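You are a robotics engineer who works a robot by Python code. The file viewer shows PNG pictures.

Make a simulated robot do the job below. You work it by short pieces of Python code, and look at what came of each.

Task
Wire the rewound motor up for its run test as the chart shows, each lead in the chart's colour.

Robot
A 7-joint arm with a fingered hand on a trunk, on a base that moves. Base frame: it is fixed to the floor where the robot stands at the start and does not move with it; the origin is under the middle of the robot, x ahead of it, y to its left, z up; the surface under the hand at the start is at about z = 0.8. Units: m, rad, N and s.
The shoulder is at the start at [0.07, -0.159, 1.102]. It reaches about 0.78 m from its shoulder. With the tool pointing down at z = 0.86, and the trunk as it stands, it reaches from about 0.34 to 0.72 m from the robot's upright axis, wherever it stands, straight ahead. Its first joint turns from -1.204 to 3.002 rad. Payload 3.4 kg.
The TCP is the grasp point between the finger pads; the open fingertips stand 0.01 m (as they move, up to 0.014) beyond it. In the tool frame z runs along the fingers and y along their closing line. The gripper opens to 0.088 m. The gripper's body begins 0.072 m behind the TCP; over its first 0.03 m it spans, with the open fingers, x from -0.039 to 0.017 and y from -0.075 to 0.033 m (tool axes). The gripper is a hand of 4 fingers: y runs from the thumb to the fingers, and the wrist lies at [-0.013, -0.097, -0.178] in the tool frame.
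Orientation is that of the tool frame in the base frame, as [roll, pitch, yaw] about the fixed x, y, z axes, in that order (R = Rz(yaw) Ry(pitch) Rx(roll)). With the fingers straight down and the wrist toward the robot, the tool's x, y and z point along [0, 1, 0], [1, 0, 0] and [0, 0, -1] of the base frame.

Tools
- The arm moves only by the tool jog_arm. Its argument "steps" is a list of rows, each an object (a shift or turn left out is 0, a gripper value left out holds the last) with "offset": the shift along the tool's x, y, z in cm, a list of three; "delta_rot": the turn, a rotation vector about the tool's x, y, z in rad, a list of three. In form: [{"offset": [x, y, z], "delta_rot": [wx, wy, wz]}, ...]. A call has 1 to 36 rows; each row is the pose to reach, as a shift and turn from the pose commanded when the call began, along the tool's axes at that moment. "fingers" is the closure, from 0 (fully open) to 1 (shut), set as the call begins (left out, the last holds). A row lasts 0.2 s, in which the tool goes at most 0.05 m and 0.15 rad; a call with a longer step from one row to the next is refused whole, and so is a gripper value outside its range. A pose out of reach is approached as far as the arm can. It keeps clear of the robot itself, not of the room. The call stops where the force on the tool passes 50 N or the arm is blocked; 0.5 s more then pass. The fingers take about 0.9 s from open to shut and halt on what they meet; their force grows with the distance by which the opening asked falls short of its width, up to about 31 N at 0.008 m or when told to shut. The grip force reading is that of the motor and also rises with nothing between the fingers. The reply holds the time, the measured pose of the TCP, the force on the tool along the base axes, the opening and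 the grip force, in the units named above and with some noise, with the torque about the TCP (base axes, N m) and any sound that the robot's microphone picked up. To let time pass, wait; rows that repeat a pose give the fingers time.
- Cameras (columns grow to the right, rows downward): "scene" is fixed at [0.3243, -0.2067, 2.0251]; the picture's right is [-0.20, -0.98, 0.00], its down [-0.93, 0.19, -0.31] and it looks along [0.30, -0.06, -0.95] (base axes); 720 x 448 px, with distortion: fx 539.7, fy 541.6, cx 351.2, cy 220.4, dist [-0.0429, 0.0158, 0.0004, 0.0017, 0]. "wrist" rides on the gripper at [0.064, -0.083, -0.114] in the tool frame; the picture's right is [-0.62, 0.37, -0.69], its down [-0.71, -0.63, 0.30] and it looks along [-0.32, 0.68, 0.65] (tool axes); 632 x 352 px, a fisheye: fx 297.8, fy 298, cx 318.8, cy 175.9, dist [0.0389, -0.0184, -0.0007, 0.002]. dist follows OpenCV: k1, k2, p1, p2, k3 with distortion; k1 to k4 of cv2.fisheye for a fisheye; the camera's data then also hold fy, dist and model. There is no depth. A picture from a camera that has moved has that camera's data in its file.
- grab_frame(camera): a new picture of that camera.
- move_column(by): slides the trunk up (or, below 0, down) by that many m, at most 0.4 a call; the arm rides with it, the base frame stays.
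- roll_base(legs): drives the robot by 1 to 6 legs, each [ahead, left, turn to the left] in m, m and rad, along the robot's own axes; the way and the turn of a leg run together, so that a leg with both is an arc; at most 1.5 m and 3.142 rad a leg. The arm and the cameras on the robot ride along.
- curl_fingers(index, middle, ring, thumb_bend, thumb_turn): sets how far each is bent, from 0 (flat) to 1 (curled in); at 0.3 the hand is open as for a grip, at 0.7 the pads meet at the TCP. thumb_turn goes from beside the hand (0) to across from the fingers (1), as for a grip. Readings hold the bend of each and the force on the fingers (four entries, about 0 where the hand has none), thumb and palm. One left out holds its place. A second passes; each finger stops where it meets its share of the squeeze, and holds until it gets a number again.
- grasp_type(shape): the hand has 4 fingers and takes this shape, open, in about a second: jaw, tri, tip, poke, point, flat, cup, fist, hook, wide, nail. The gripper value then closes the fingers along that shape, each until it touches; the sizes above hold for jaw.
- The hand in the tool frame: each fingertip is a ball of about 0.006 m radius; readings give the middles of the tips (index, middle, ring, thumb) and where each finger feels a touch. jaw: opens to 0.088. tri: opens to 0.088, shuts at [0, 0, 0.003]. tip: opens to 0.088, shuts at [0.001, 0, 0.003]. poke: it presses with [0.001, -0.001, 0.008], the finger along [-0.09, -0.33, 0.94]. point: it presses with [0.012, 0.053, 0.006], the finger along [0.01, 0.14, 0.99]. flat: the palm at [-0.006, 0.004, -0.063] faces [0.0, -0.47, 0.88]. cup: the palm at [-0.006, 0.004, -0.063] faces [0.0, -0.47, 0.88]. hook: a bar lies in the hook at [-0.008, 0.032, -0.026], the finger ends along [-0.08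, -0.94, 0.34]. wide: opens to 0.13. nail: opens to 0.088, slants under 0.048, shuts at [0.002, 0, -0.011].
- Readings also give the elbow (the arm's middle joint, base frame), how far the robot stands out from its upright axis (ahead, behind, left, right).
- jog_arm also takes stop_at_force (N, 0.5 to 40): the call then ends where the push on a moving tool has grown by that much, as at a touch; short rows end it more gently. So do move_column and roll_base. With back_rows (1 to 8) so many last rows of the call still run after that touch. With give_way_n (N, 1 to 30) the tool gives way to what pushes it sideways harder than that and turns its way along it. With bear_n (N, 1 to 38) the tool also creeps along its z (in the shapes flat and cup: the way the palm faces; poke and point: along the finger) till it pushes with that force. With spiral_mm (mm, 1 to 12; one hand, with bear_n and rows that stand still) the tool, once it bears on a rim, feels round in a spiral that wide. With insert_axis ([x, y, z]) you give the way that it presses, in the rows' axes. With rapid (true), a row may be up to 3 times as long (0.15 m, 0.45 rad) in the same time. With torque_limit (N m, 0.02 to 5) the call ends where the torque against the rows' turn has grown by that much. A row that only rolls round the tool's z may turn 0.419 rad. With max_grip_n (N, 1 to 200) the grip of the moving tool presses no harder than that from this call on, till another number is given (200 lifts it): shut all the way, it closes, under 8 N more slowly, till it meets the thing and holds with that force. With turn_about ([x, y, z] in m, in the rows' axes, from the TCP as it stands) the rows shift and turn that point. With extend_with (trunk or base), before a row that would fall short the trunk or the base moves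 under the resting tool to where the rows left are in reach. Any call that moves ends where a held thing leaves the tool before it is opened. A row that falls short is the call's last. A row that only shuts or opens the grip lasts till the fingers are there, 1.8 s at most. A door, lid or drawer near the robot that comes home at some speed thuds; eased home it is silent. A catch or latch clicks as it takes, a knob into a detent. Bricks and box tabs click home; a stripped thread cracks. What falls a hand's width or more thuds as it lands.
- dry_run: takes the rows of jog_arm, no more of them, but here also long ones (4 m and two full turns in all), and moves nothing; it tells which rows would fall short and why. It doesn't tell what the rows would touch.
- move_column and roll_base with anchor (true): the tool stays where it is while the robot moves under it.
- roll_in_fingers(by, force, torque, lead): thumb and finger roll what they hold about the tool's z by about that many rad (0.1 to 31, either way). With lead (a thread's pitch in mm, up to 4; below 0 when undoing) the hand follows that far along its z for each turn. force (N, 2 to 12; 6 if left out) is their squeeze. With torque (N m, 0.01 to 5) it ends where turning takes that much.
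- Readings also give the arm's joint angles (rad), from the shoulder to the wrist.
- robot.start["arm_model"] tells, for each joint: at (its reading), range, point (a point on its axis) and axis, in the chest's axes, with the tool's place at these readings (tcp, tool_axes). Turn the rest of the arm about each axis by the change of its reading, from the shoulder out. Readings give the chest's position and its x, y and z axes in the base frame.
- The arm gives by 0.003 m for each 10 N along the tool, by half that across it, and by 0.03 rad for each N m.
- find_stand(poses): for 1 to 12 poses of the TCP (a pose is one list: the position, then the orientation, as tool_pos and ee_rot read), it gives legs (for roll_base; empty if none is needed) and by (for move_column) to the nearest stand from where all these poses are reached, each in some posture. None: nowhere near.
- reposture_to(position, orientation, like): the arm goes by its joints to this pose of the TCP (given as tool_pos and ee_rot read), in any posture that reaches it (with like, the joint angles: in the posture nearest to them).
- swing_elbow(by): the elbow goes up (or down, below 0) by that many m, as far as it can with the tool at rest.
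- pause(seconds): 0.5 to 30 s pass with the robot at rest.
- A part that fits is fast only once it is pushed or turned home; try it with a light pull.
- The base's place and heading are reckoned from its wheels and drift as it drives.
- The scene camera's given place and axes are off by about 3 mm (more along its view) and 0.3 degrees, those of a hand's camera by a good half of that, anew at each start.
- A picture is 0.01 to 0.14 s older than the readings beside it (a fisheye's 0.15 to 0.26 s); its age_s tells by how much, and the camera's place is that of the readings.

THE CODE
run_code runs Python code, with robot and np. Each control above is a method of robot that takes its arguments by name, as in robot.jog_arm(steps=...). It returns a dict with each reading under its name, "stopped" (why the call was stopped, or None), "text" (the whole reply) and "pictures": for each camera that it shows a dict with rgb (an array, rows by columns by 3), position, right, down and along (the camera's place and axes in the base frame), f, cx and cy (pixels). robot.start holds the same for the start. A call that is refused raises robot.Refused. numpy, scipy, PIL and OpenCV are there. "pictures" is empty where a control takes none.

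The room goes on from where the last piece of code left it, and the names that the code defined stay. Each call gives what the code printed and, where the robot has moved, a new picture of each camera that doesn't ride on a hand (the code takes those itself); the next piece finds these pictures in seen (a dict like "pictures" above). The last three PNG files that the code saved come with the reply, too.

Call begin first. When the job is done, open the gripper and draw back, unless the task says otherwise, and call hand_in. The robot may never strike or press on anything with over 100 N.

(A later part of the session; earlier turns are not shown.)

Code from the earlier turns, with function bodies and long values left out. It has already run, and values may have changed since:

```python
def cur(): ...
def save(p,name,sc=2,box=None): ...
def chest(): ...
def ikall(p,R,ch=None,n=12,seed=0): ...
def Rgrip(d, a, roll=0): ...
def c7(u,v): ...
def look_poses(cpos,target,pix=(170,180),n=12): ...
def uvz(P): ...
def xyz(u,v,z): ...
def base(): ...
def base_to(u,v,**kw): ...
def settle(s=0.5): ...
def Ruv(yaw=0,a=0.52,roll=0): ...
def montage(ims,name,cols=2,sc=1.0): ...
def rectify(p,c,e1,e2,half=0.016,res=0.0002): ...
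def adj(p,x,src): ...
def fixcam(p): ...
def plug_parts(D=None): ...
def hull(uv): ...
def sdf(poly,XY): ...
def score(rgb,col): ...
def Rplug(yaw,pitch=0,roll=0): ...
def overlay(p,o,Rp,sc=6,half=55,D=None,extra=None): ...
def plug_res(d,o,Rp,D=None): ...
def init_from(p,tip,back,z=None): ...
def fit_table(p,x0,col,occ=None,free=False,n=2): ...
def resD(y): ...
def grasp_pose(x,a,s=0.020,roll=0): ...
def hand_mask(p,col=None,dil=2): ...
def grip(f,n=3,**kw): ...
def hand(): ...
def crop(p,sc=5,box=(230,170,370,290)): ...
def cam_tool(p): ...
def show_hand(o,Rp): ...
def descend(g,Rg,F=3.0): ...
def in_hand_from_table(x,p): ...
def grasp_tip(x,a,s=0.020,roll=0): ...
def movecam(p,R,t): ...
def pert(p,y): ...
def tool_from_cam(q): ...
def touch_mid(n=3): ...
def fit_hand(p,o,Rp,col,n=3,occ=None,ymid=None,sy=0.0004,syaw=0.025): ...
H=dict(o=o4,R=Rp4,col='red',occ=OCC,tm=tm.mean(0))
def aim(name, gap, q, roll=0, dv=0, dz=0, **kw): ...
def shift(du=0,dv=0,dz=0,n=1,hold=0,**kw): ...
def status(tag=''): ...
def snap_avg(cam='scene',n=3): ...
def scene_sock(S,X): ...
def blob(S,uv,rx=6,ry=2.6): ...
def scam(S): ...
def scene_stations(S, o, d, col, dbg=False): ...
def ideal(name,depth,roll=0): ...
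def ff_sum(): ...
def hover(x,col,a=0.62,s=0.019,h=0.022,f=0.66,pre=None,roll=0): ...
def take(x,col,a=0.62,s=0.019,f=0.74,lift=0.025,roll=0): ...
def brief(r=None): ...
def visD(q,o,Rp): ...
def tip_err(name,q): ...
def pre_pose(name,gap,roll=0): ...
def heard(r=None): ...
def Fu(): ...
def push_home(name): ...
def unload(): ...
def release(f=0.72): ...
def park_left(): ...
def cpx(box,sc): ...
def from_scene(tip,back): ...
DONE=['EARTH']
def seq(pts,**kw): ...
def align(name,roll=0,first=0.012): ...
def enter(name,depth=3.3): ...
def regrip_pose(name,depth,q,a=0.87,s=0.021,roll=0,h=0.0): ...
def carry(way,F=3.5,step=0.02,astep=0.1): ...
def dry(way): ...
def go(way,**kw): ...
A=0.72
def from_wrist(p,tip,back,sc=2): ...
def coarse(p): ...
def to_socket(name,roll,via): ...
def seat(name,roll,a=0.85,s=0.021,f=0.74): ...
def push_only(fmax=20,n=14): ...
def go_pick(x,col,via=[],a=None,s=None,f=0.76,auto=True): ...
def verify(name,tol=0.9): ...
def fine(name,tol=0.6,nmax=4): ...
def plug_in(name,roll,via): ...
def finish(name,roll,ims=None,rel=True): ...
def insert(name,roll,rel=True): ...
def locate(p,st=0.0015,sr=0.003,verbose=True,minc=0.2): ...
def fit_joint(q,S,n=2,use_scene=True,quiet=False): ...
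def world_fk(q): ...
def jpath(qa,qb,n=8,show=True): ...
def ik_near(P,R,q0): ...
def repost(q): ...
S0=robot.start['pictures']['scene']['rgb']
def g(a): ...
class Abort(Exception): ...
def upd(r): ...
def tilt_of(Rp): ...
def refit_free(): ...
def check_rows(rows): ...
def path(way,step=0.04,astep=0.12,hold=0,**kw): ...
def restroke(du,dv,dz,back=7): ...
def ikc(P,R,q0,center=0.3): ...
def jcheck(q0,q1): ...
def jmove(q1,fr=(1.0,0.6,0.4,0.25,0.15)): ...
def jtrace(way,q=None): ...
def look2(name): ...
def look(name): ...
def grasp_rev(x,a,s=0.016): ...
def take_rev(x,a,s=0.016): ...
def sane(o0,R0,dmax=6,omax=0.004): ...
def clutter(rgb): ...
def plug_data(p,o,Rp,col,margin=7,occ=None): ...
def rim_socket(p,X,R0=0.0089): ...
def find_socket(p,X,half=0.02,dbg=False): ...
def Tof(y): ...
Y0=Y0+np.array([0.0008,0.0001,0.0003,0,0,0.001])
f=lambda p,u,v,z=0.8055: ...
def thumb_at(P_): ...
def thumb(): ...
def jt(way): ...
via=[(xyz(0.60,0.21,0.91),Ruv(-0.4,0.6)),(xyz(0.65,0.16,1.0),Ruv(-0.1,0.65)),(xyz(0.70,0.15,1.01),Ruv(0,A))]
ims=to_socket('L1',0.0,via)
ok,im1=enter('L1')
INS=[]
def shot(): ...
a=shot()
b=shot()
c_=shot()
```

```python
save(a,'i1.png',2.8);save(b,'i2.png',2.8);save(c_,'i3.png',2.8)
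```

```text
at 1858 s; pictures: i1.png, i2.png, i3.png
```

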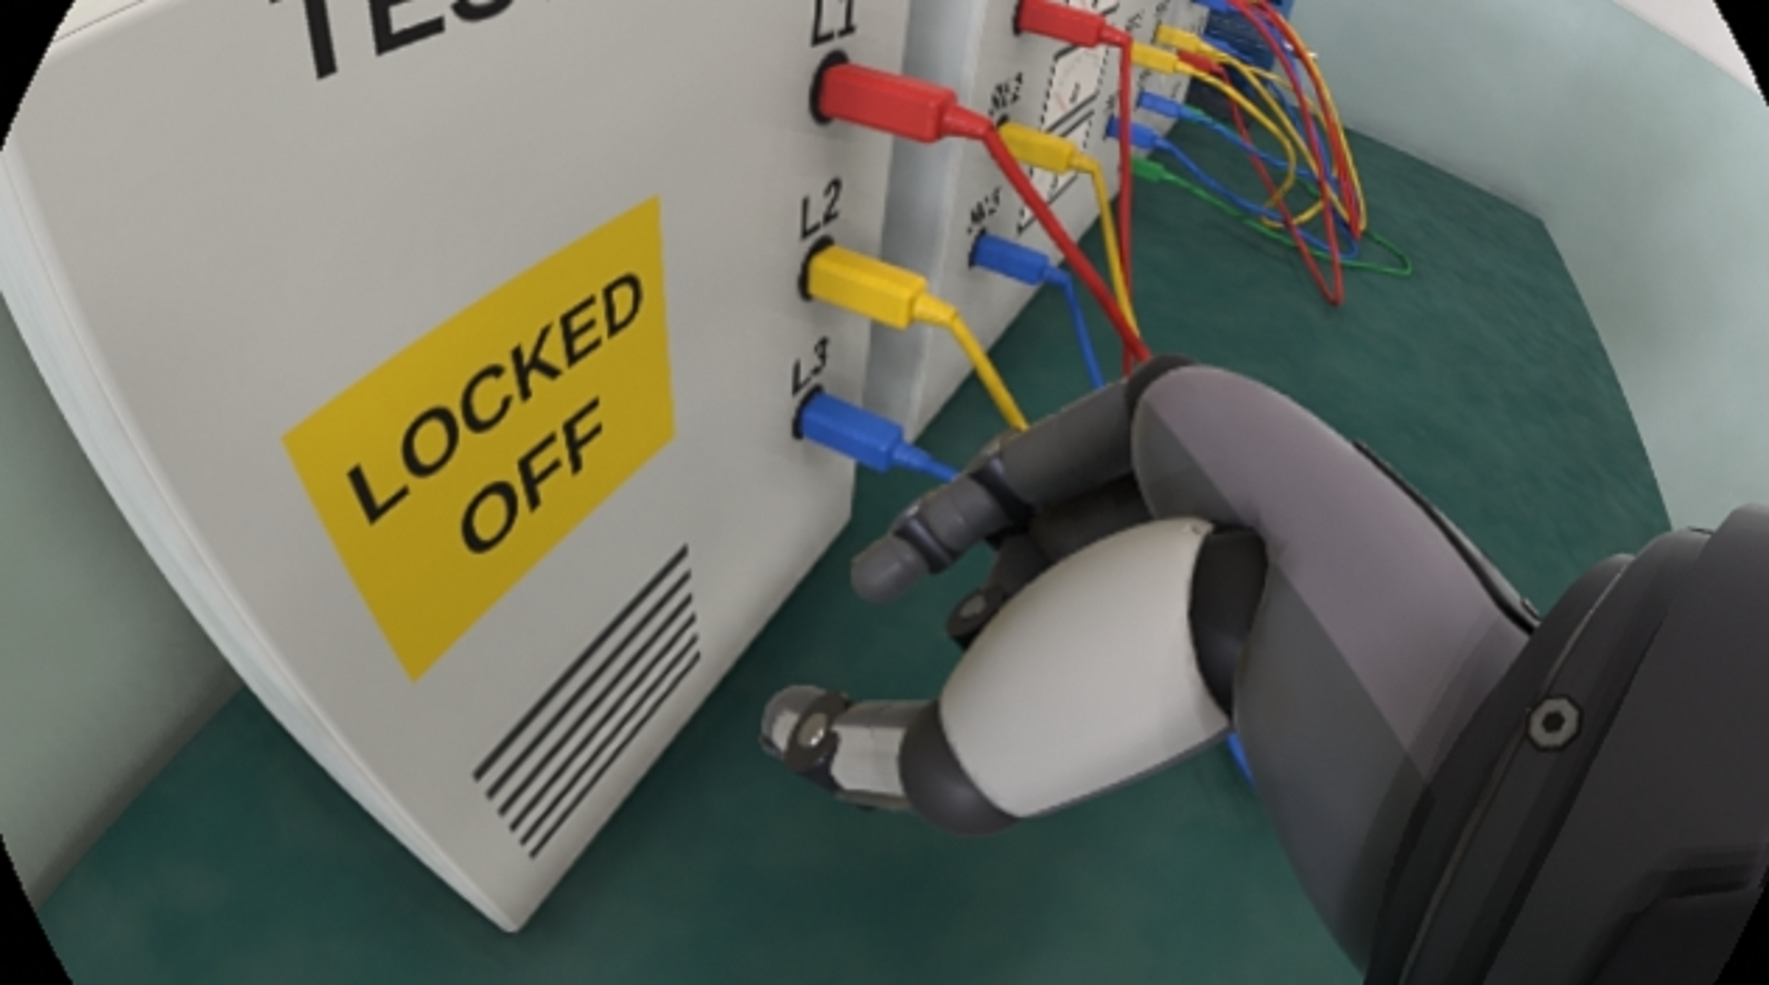

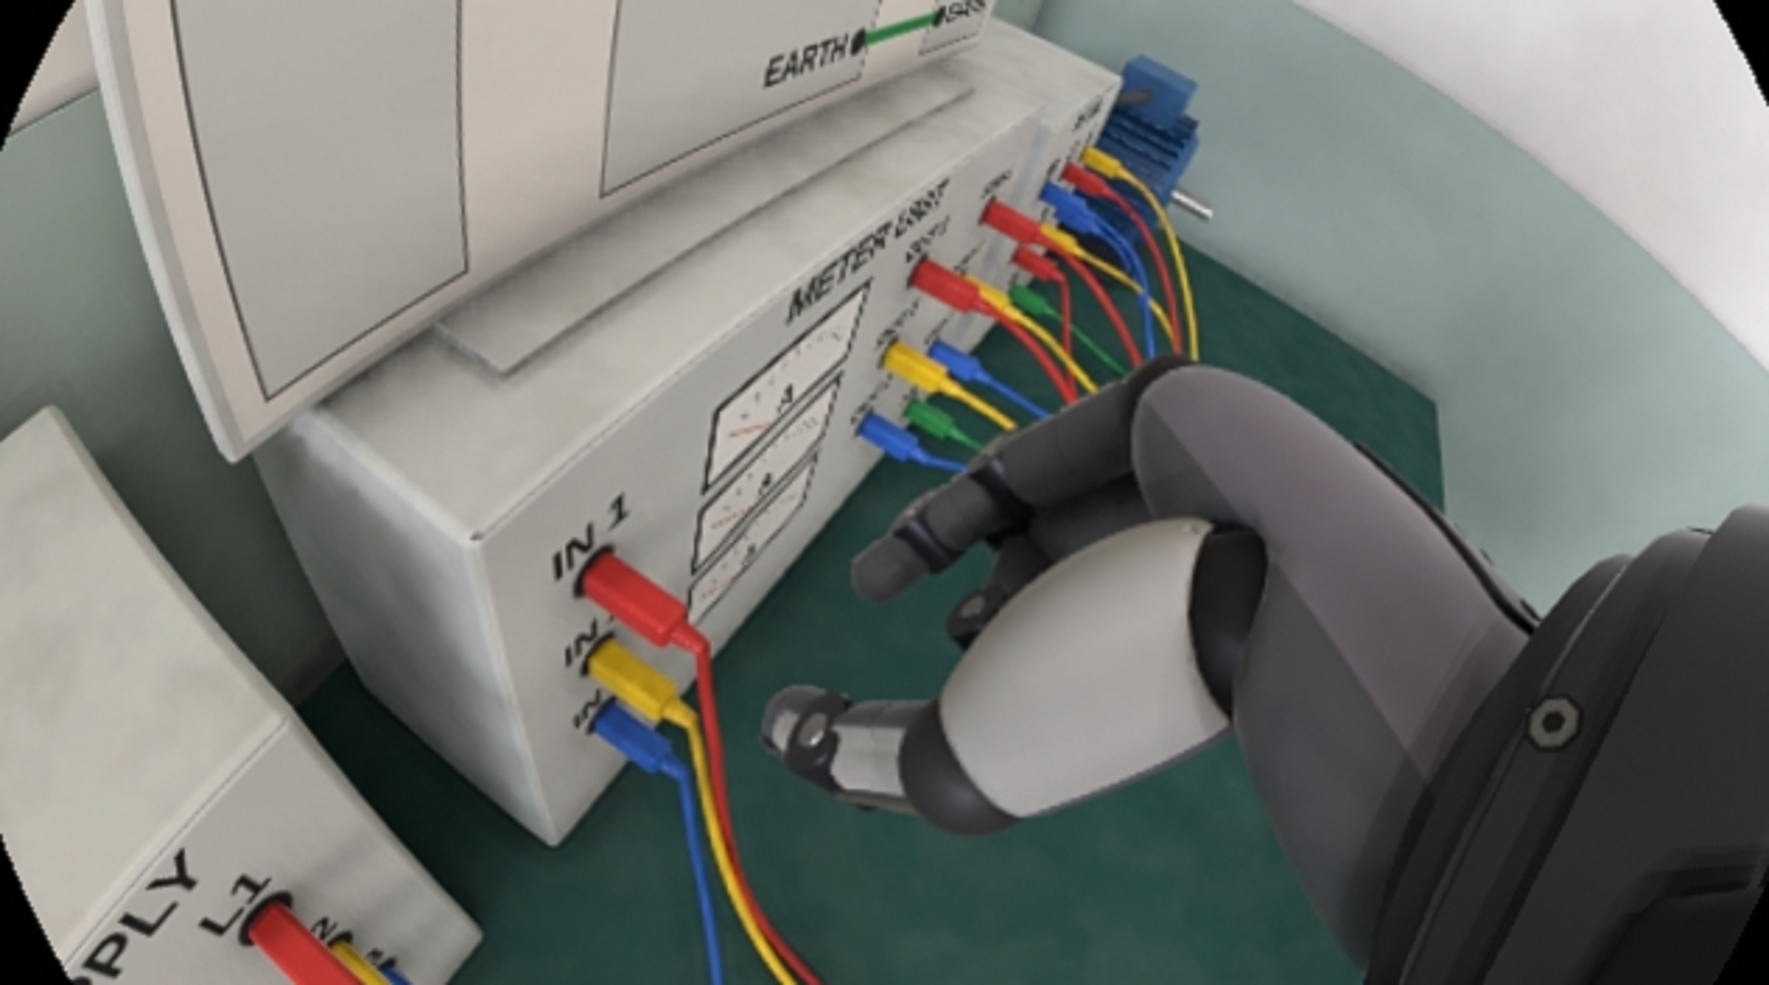

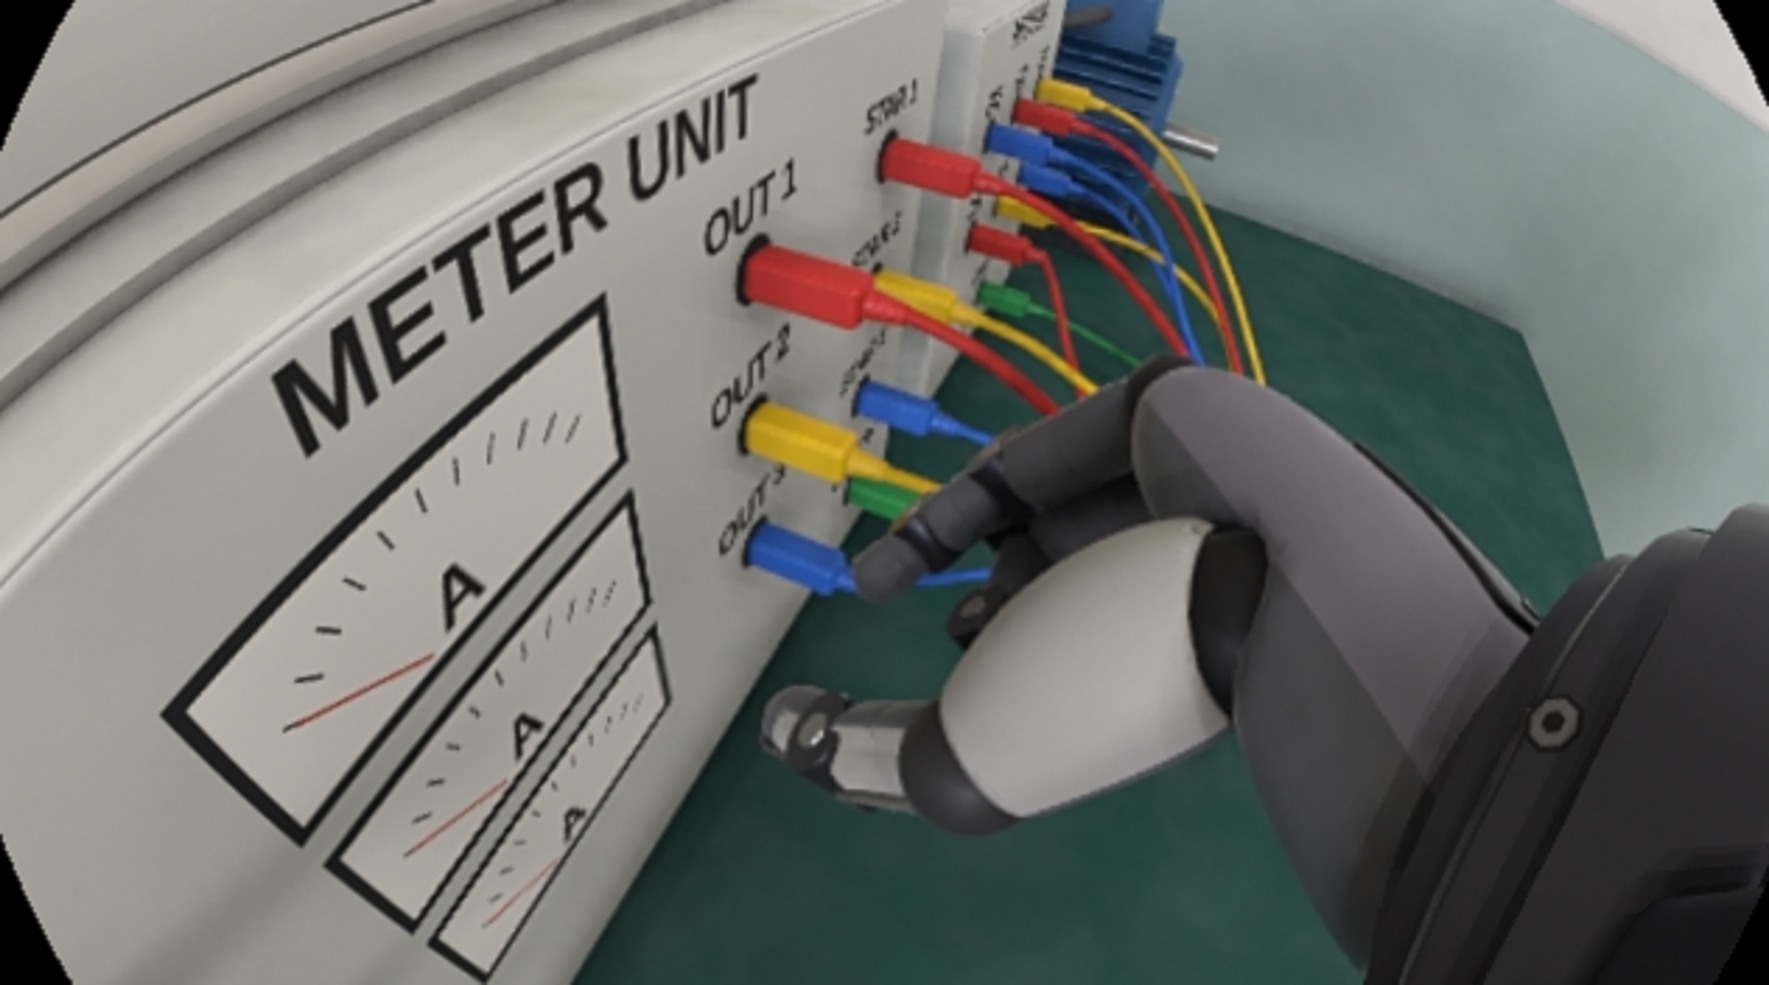

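```python
import inspect
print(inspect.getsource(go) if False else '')
r=robot.pause(seconds=0.5)
print(r['text'][:900])
p=robot.grab_frame(camera='wrist')
from PIL import Image
Image.fromarray(p['pictures']['wrist']['rgb']).resize((1264,704)).save('w_now.png')
p2=robot.grab_frame(camera='scene')
Image.fromarray(p2['pictures']['scene']['rgb']).resize((1440,896)).save('s_now.png')
```

```text
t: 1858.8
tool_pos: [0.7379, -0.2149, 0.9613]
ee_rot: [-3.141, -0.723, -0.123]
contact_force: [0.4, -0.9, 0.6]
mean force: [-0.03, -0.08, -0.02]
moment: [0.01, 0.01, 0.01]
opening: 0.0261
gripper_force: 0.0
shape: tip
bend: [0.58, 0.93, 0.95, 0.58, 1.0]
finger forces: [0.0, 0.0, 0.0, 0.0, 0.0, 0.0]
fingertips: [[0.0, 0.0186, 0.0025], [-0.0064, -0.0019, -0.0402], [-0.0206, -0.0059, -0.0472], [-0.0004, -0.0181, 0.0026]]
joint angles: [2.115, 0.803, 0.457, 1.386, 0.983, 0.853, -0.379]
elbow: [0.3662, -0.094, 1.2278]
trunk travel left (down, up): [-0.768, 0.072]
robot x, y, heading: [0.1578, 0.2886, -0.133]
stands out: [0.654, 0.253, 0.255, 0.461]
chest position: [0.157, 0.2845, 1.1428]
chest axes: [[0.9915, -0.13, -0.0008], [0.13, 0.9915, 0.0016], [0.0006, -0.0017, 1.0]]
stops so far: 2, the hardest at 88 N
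at 1859 s; pictures: scene, w_now.png, s_now.png
```

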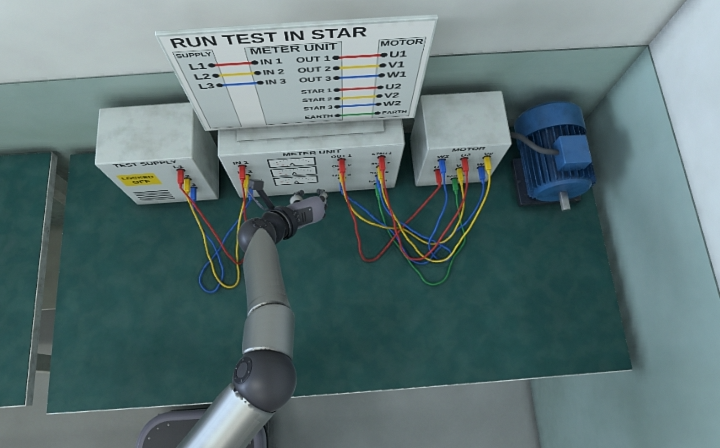

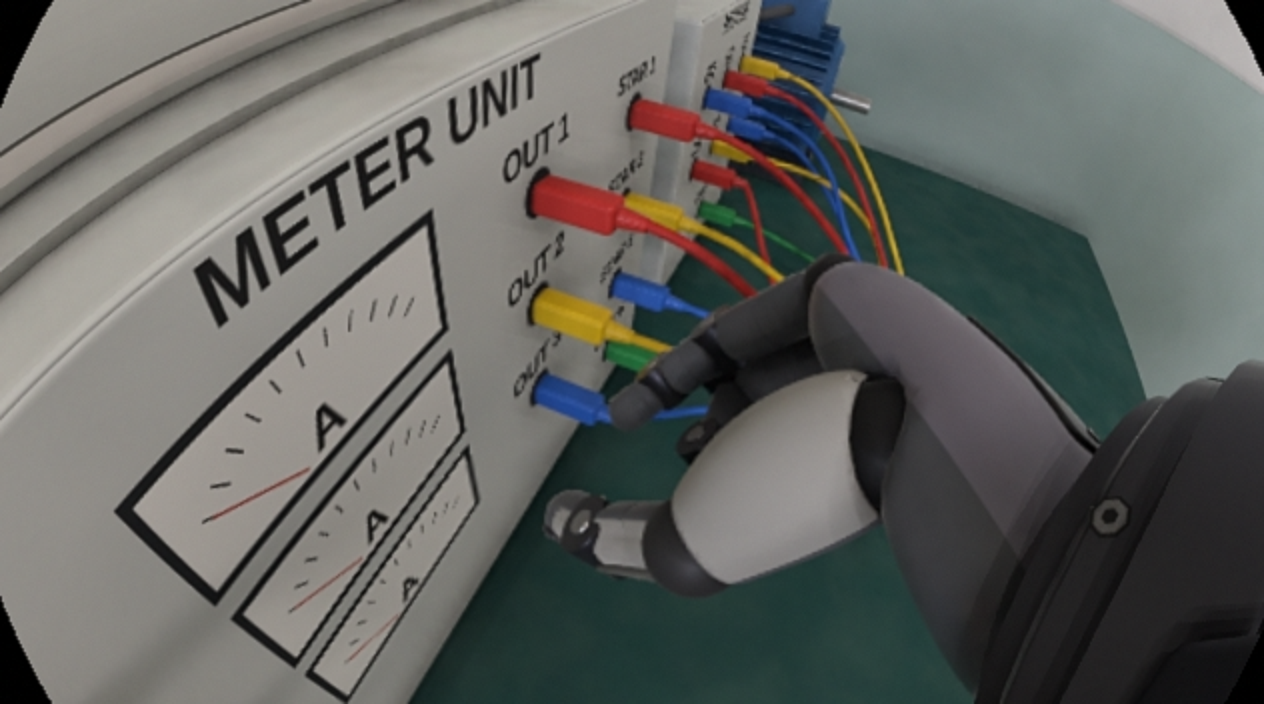

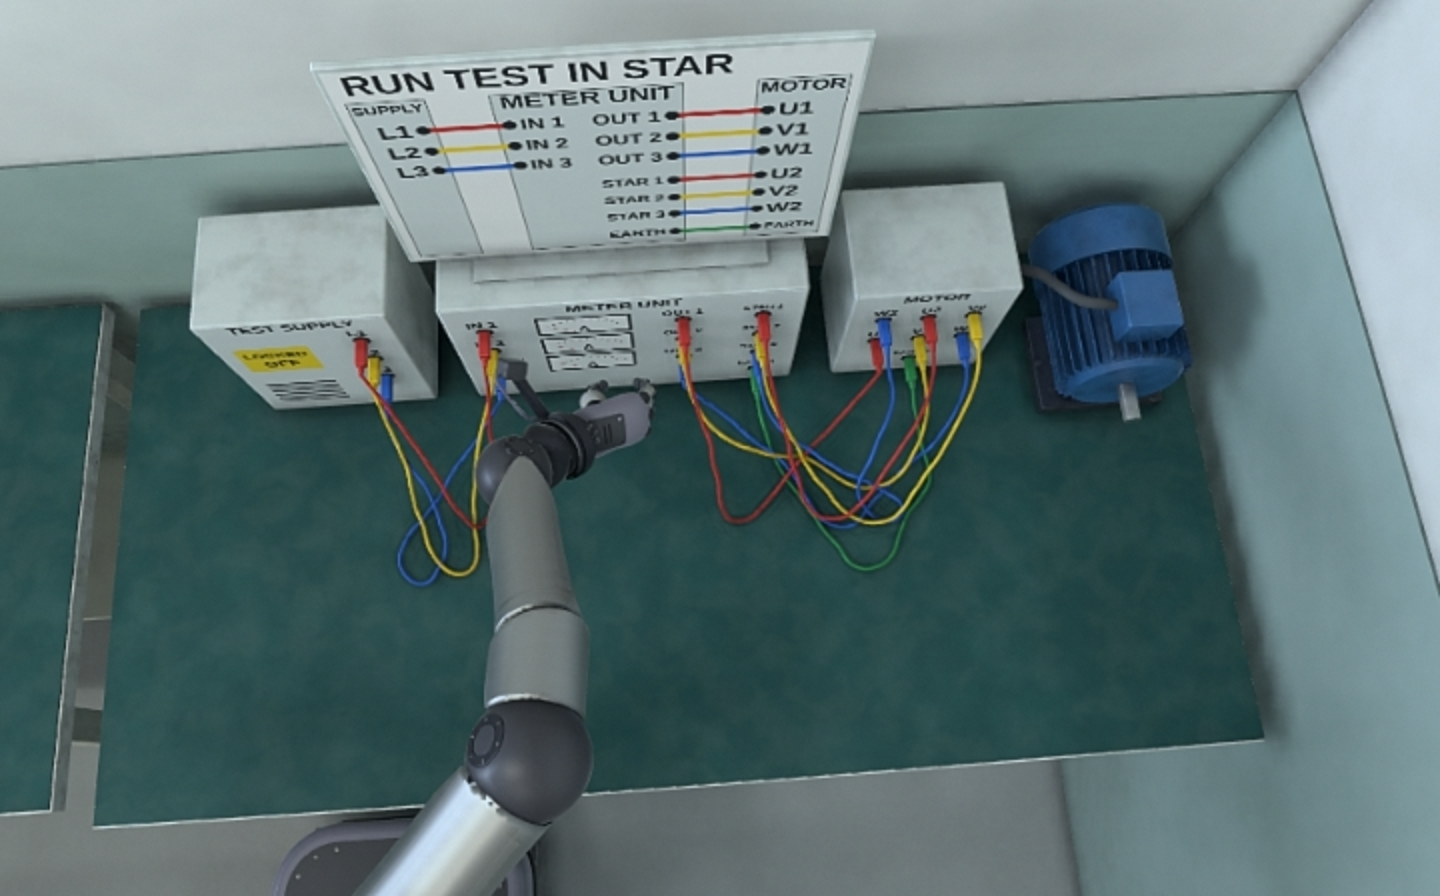

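```python
r=go([(xyz(0.72,-0.11,1.08),Ruv(0,0.72))],step=0.02)
r=robot.pause(seconds=0.5)
print(r['tool_pos'],uvz(np.array(r['tool_pos'])) if True else '',r['contact_force'],r['stopped'])
p=robot.grab_frame(camera='wrist')
Image.fromarray(p['pictures']['wrist']['rgb']).resize((1264,704)).save('w_now.png')
try:
    print(dry([(xyz(0.71,-0.22,1.08),Ruv(0,0.6)),(xyz(0.71,-0.30,1.08),Ruv(0,0.6))]))
except Exception as e:
    print('dry err',repr(e))
```

```text
[0.7019, -0.1988, 1.0801] [ 0.7214 -0.1088  1.0801] [0.2, -0.4, 0.0] None
every row is in reach
at 1861 s; pictures: scene, w_now.png
```

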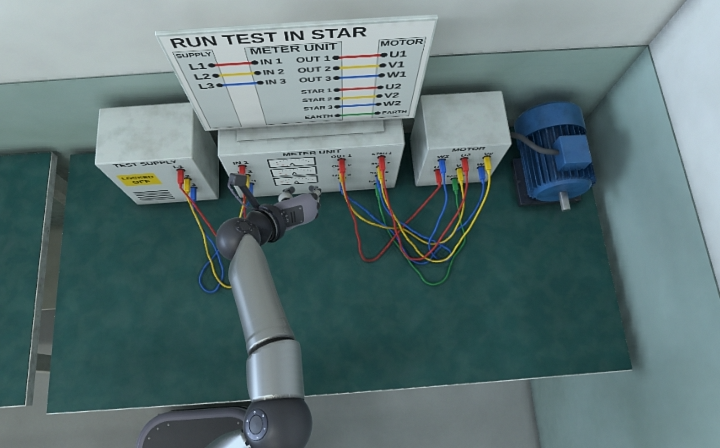

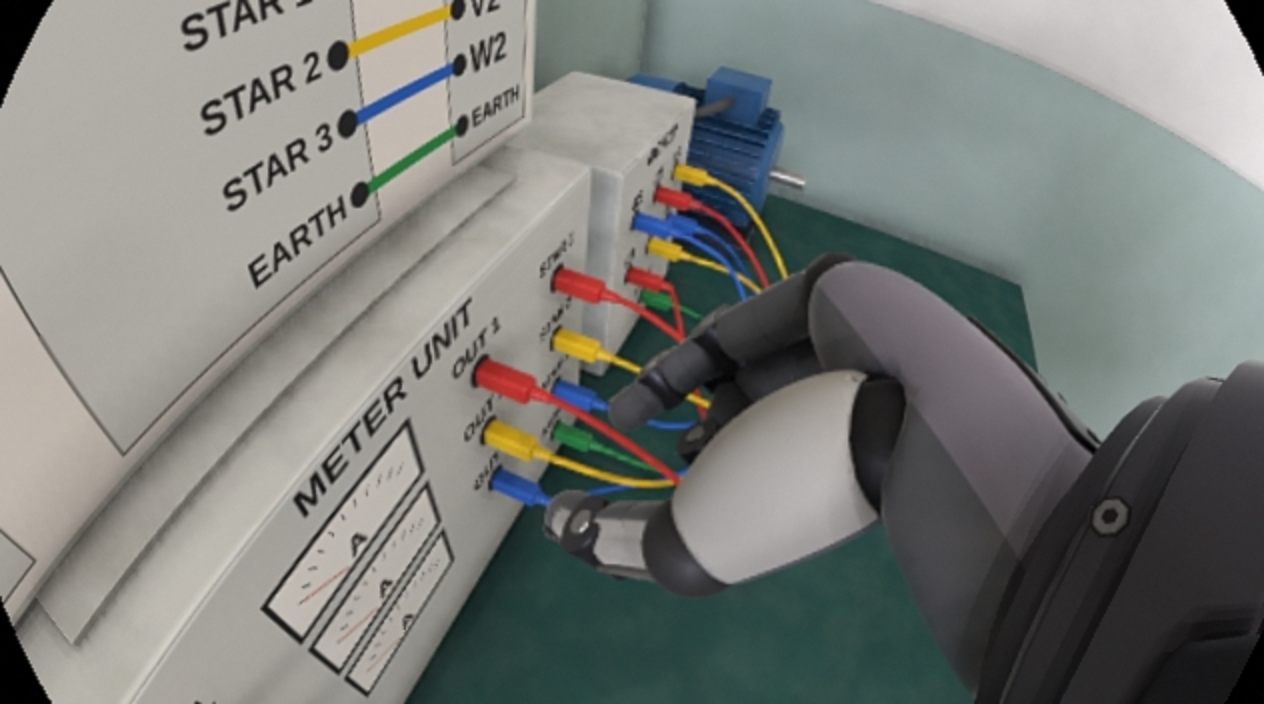

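```python
r=go([(xyz(0.70,-0.22,1.08),Ruv(0,0.6)),(xyz(0.70,-0.32,1.08),Ruv(0,0.6))],step=0.02)
r=robot.pause(seconds=0.7)
print(r['tool_pos'],uvz(np.array(r['tool_pos'])),r['contact_force'],r['stopped'])
ims=[robot.grab_frame(camera='wrist')['pictures']['wrist']['rgb'].astype(float) for _ in range(4)]
im=np.mean(ims,0).astype(np.uint8)
Image.fromarray(im).resize((1264,704)).save('w_now.png')
Image.fromarray(im[60:300,200:440]).resize((1200,1200),Image.BICUBIC).save('w_zoom.png')
```

```text
[0.6543, -0.406, 1.0816] [ 0.7002 -0.3203  1.0816] [0.0, 1.0, -0.9] None
at 1865 s; pictures: scene, w_now.png, w_zoom.png
```

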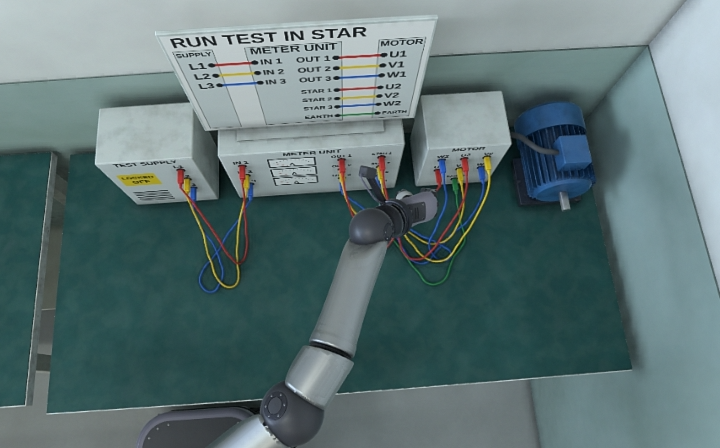

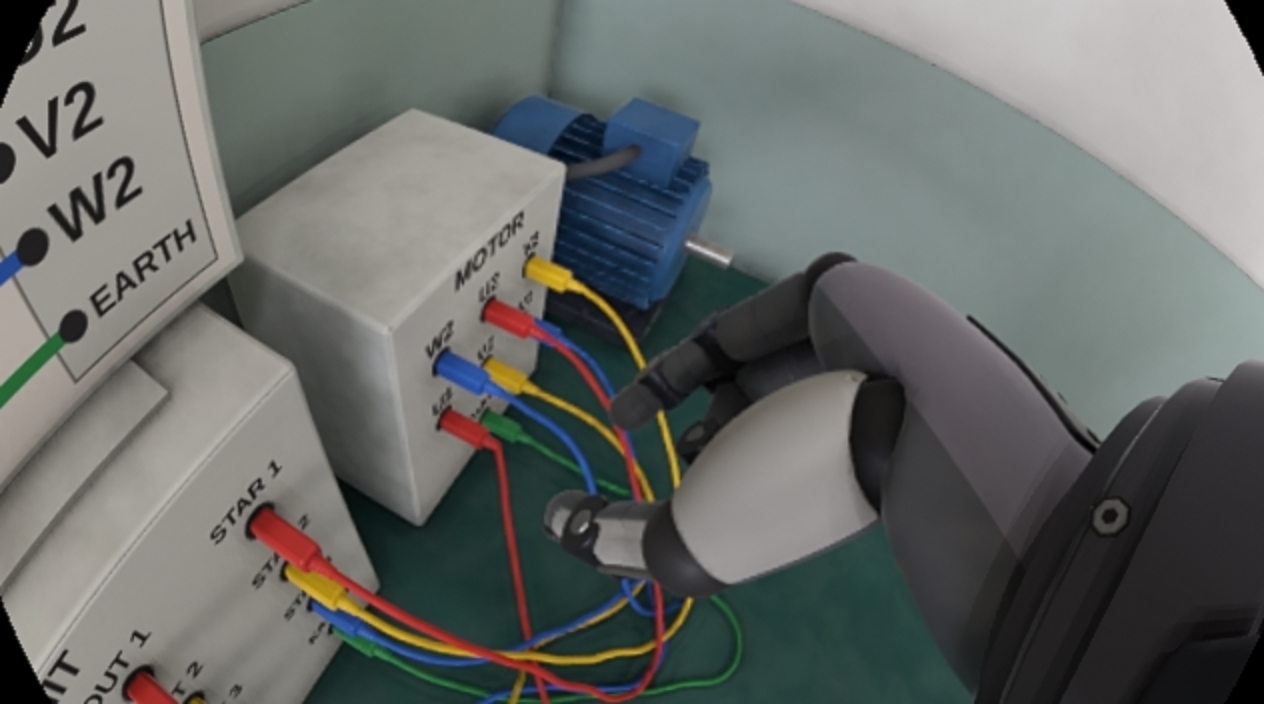

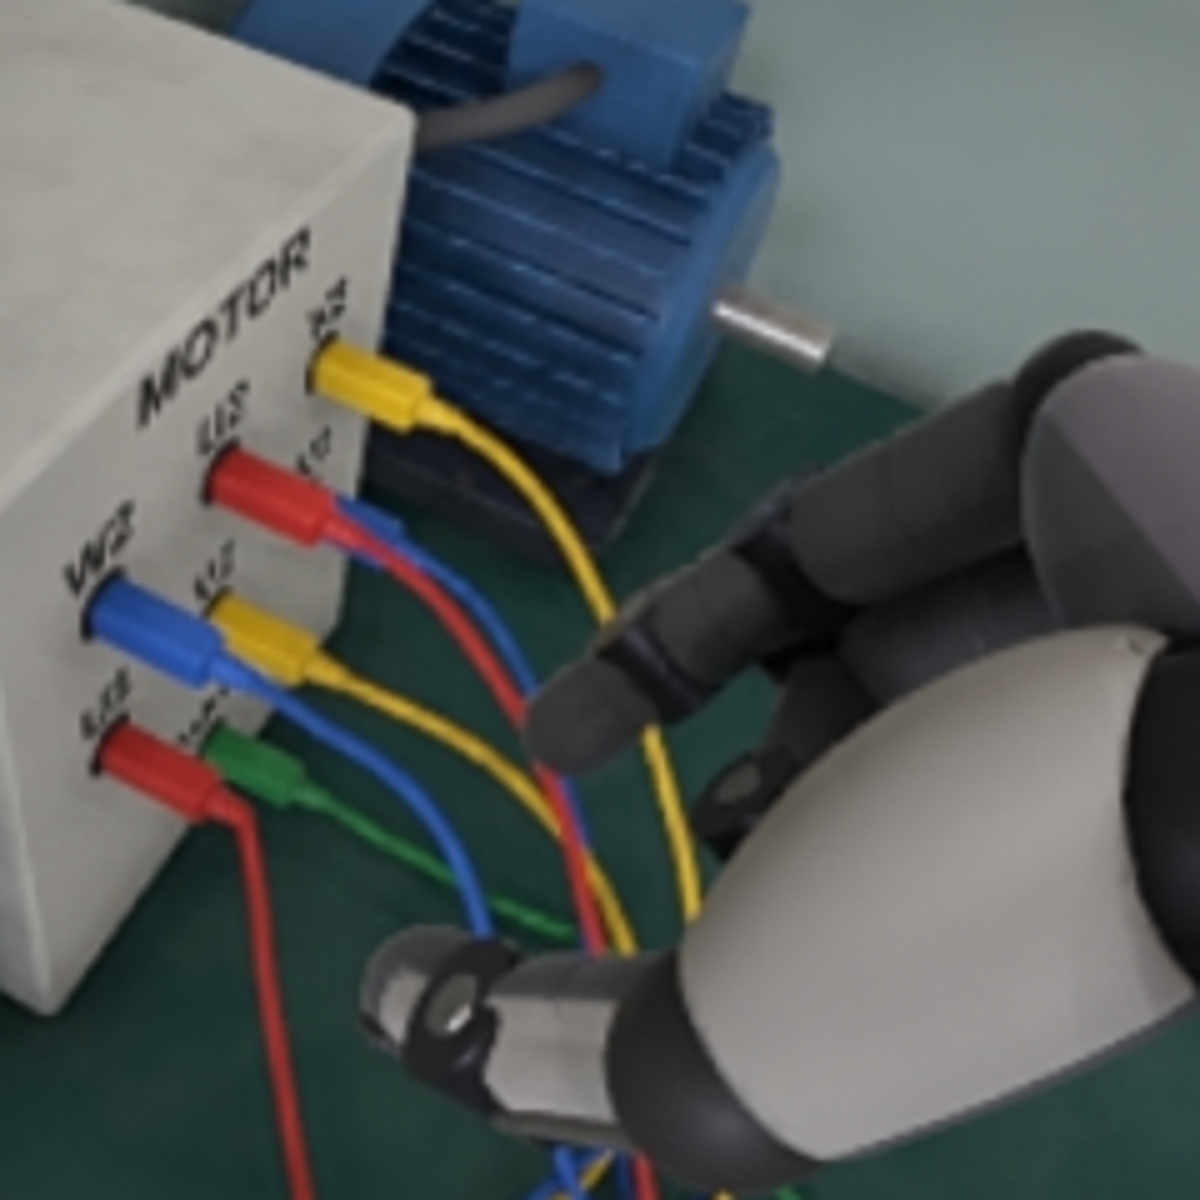

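```python
way=[(xyz(0.69,-0.39,1.08),Ruv(0,0.6))]
print(dry(way))
try:
    r=go(way,step=0.02)
except Exception as e:
    print('err',repr(e))
r=robot.pause(seconds=0.7)
print(r['tool_pos'],uvz(np.array(r['tool_pos'])),r['contact_force'],r['stopped'])
ims=[robot.grab_frame(camera='wrist')['pictures']['wrist']['rgb'].astype(float) for _ in range(4)]
im=np.mean(ims,0).astype(np.uint8)
Image.fromarray(im[90:330,140:380]).resize((1200,1200),Image.BICUBIC).save('w_zoom.png')
```

```text
would fall short: row 1 (row 1: the arm is stretched; short by 0.024 m and 0.0 rad; no clear posture reaches the last pose from here; it does with the base 0.1 m ahead and 0.0 to the left; with extend_with the robot looks for a place from which the rows are in reach)
would fall short: row 1 (row 1: the arm is stretched; short by 0.024 m and 0.0 rad; no clear posture reaches the last pose from here; it does with the base 0.1 m ahead and 0.0 to the left; with extend_with the robot looks for a place from which the rows are in reach)
err RuntimeError('not in reach')
[0.6543, -0.406, 1.0816] [ 0.7002 -0.3203  1.0816] [0.2, 0.2, 1.2] None
at 1865 s; pictures: scene, w_zoom.png
```

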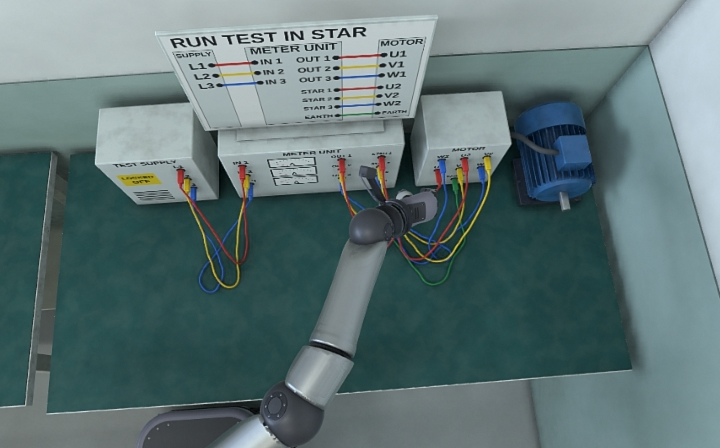

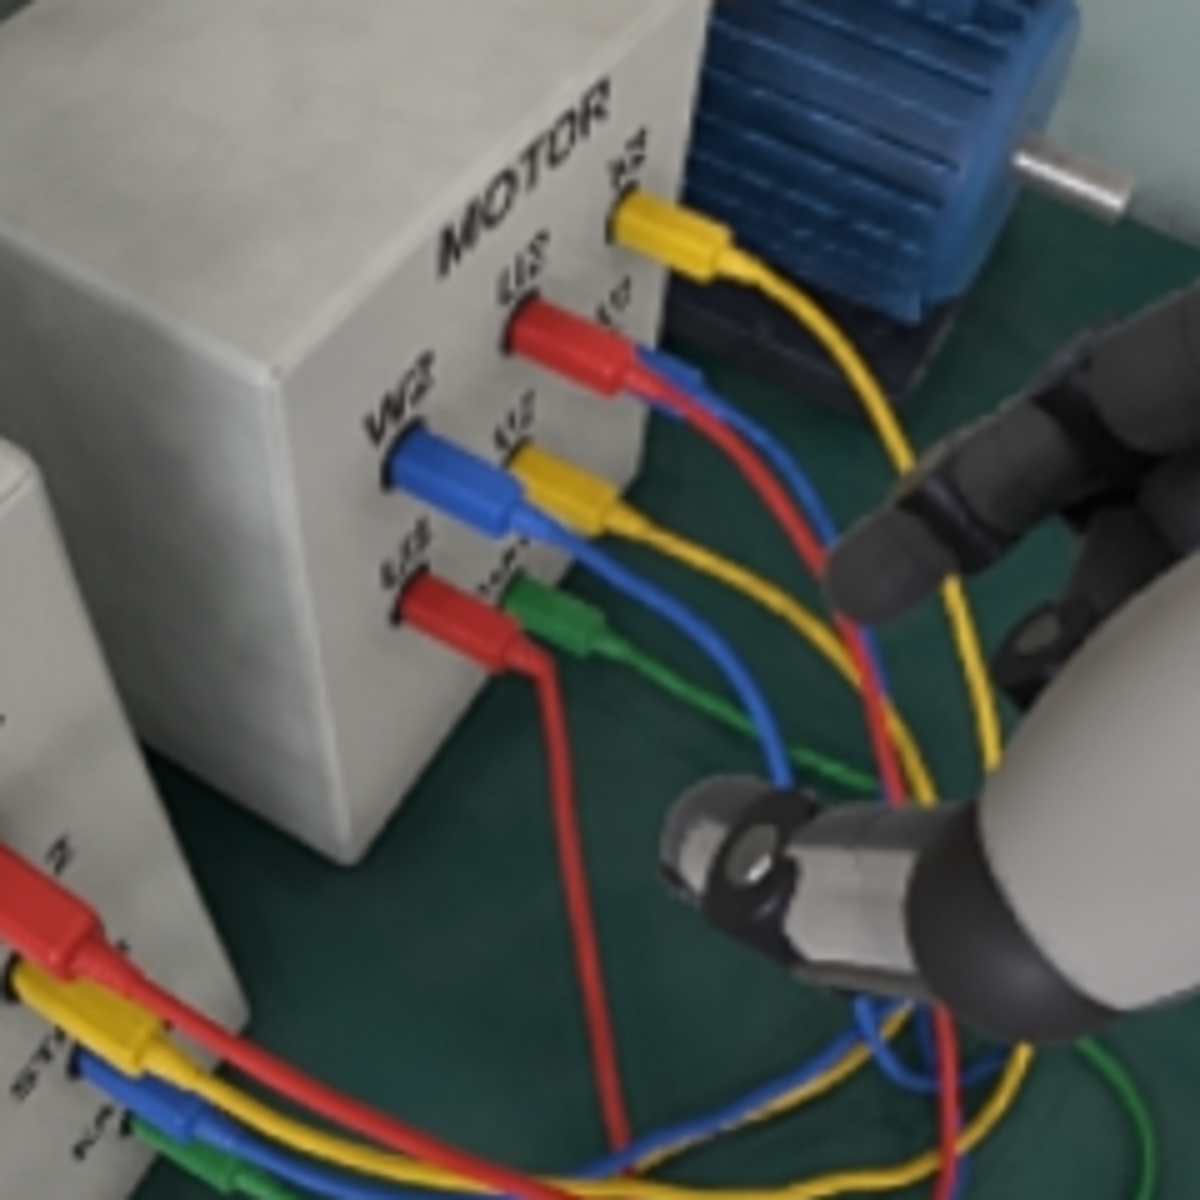

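```python
way=[(xyz(0.62,-0.36,1.08),Ruv(0,0.6))]
print(dry(way))
r=go(way,step=0.02)
r=robot.pause(seconds=0.7)
print(r['tool_pos'],uvz(np.array(r['tool_pos'])),r['contact_force'],r['stopped'])
ims=[robot.grab_frame(camera='wrist')['pictures']['wrist']['rgb'].astype(float) for _ in range(4)]
im=np.mean(ims,0).astype(np.uint8)
Image.fromarray(im[70:250,130:310]).resize((1200,1200),Image.BICUBIC).save('w_zoom.png')
```

```text
every row is in reach
[0.5696, -0.4336, 1.0782] [ 0.6197 -0.3584  1.0782] [0.1, -0.4, 0.0] None
at 1868 s; pictures: scene, w_zoom.png
```

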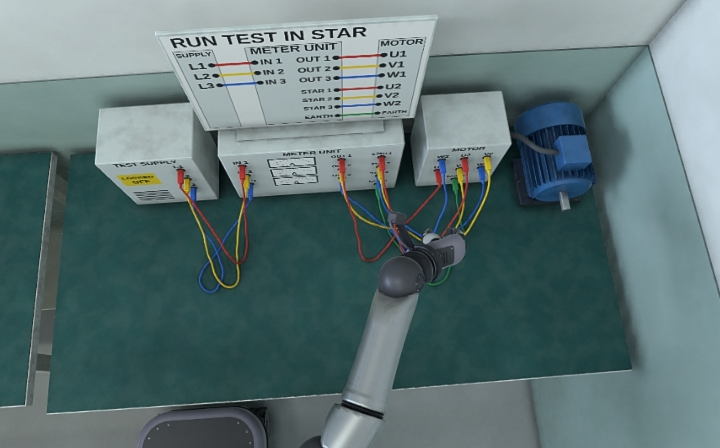

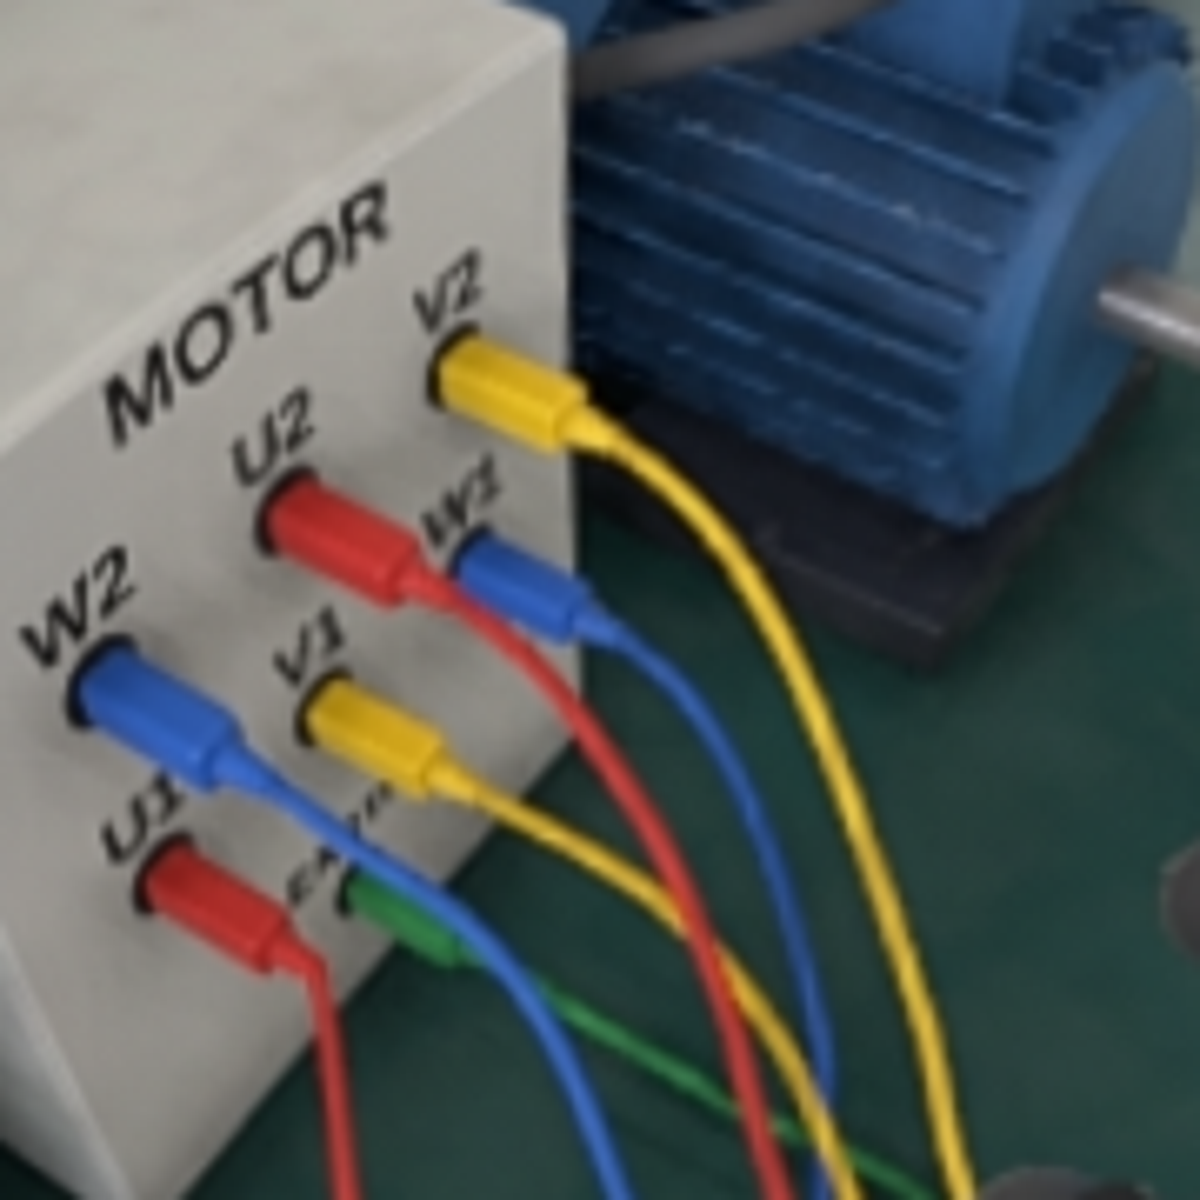

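```python
way=[(xyz(0.50,-0.25,1.14),Ruv(0,0.35))]
print(dry(way))
r=go(way,step=0.025)
grip(0.0,5)
r=robot.pause(seconds=3)
print(r['tool_pos'],uvz(np.array(r['tool_pos'])),r['contact_force'],r['opening'],r['stopped'])
ims=[robot.grab_frame(camera='scene')['pictures']['scene']['rgb'].astype(float) for _ in range(6)]
im=np.mean(ims,0).astype(np.uint8)
Image.fromarray(im[130:310,140:520]).resize((1900,900),Image.BICUBIC).save('s_zoom.png')
import cv2
A=S0['rgb'] if isinstance(S0,dict) else S0
ga=cv2.cvtColor(np.asarray(A).astype(np.uint8),cv2.COLOR_RGB2GRAY).astype(np.float32)
gb=cv2.cvtColor(im,cv2.COLOR_RGB2GRAY).astype(np.float32)
for n,(x0,y0,x1,y1) in dict(supply=(90,98,172,205),chart=(165,20,435,125),meter=(262,140,328,192),mbox=(412,86,514,152),motor=(512,95,600,215)).items():
    a=ga[y0:y1,x0:x1].copy();b=gb[y0:y1,x0:x1].copy()
    w=cv2.createHanningWindow(a.shape[::-1],cv2.CV_32F)
    print(n,np.round(cv2.phaseCorrelate(a,b,w)[0],2))
```

```text
every row is in reach
[0.4647, -0.3112, 1.1411] [ 0.5002 -0.2502  1.1411] [0.0, 0.0, -0.3] 0.0819 None
supply [ 0.02 -0.  ]
chart [ 0.   -0.01]
meter [-0.   -0.01]
mbox [0.03 0.01]
motor [0.02 0.03]
at 1881 s; pictures: scene, s_zoom.png
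```

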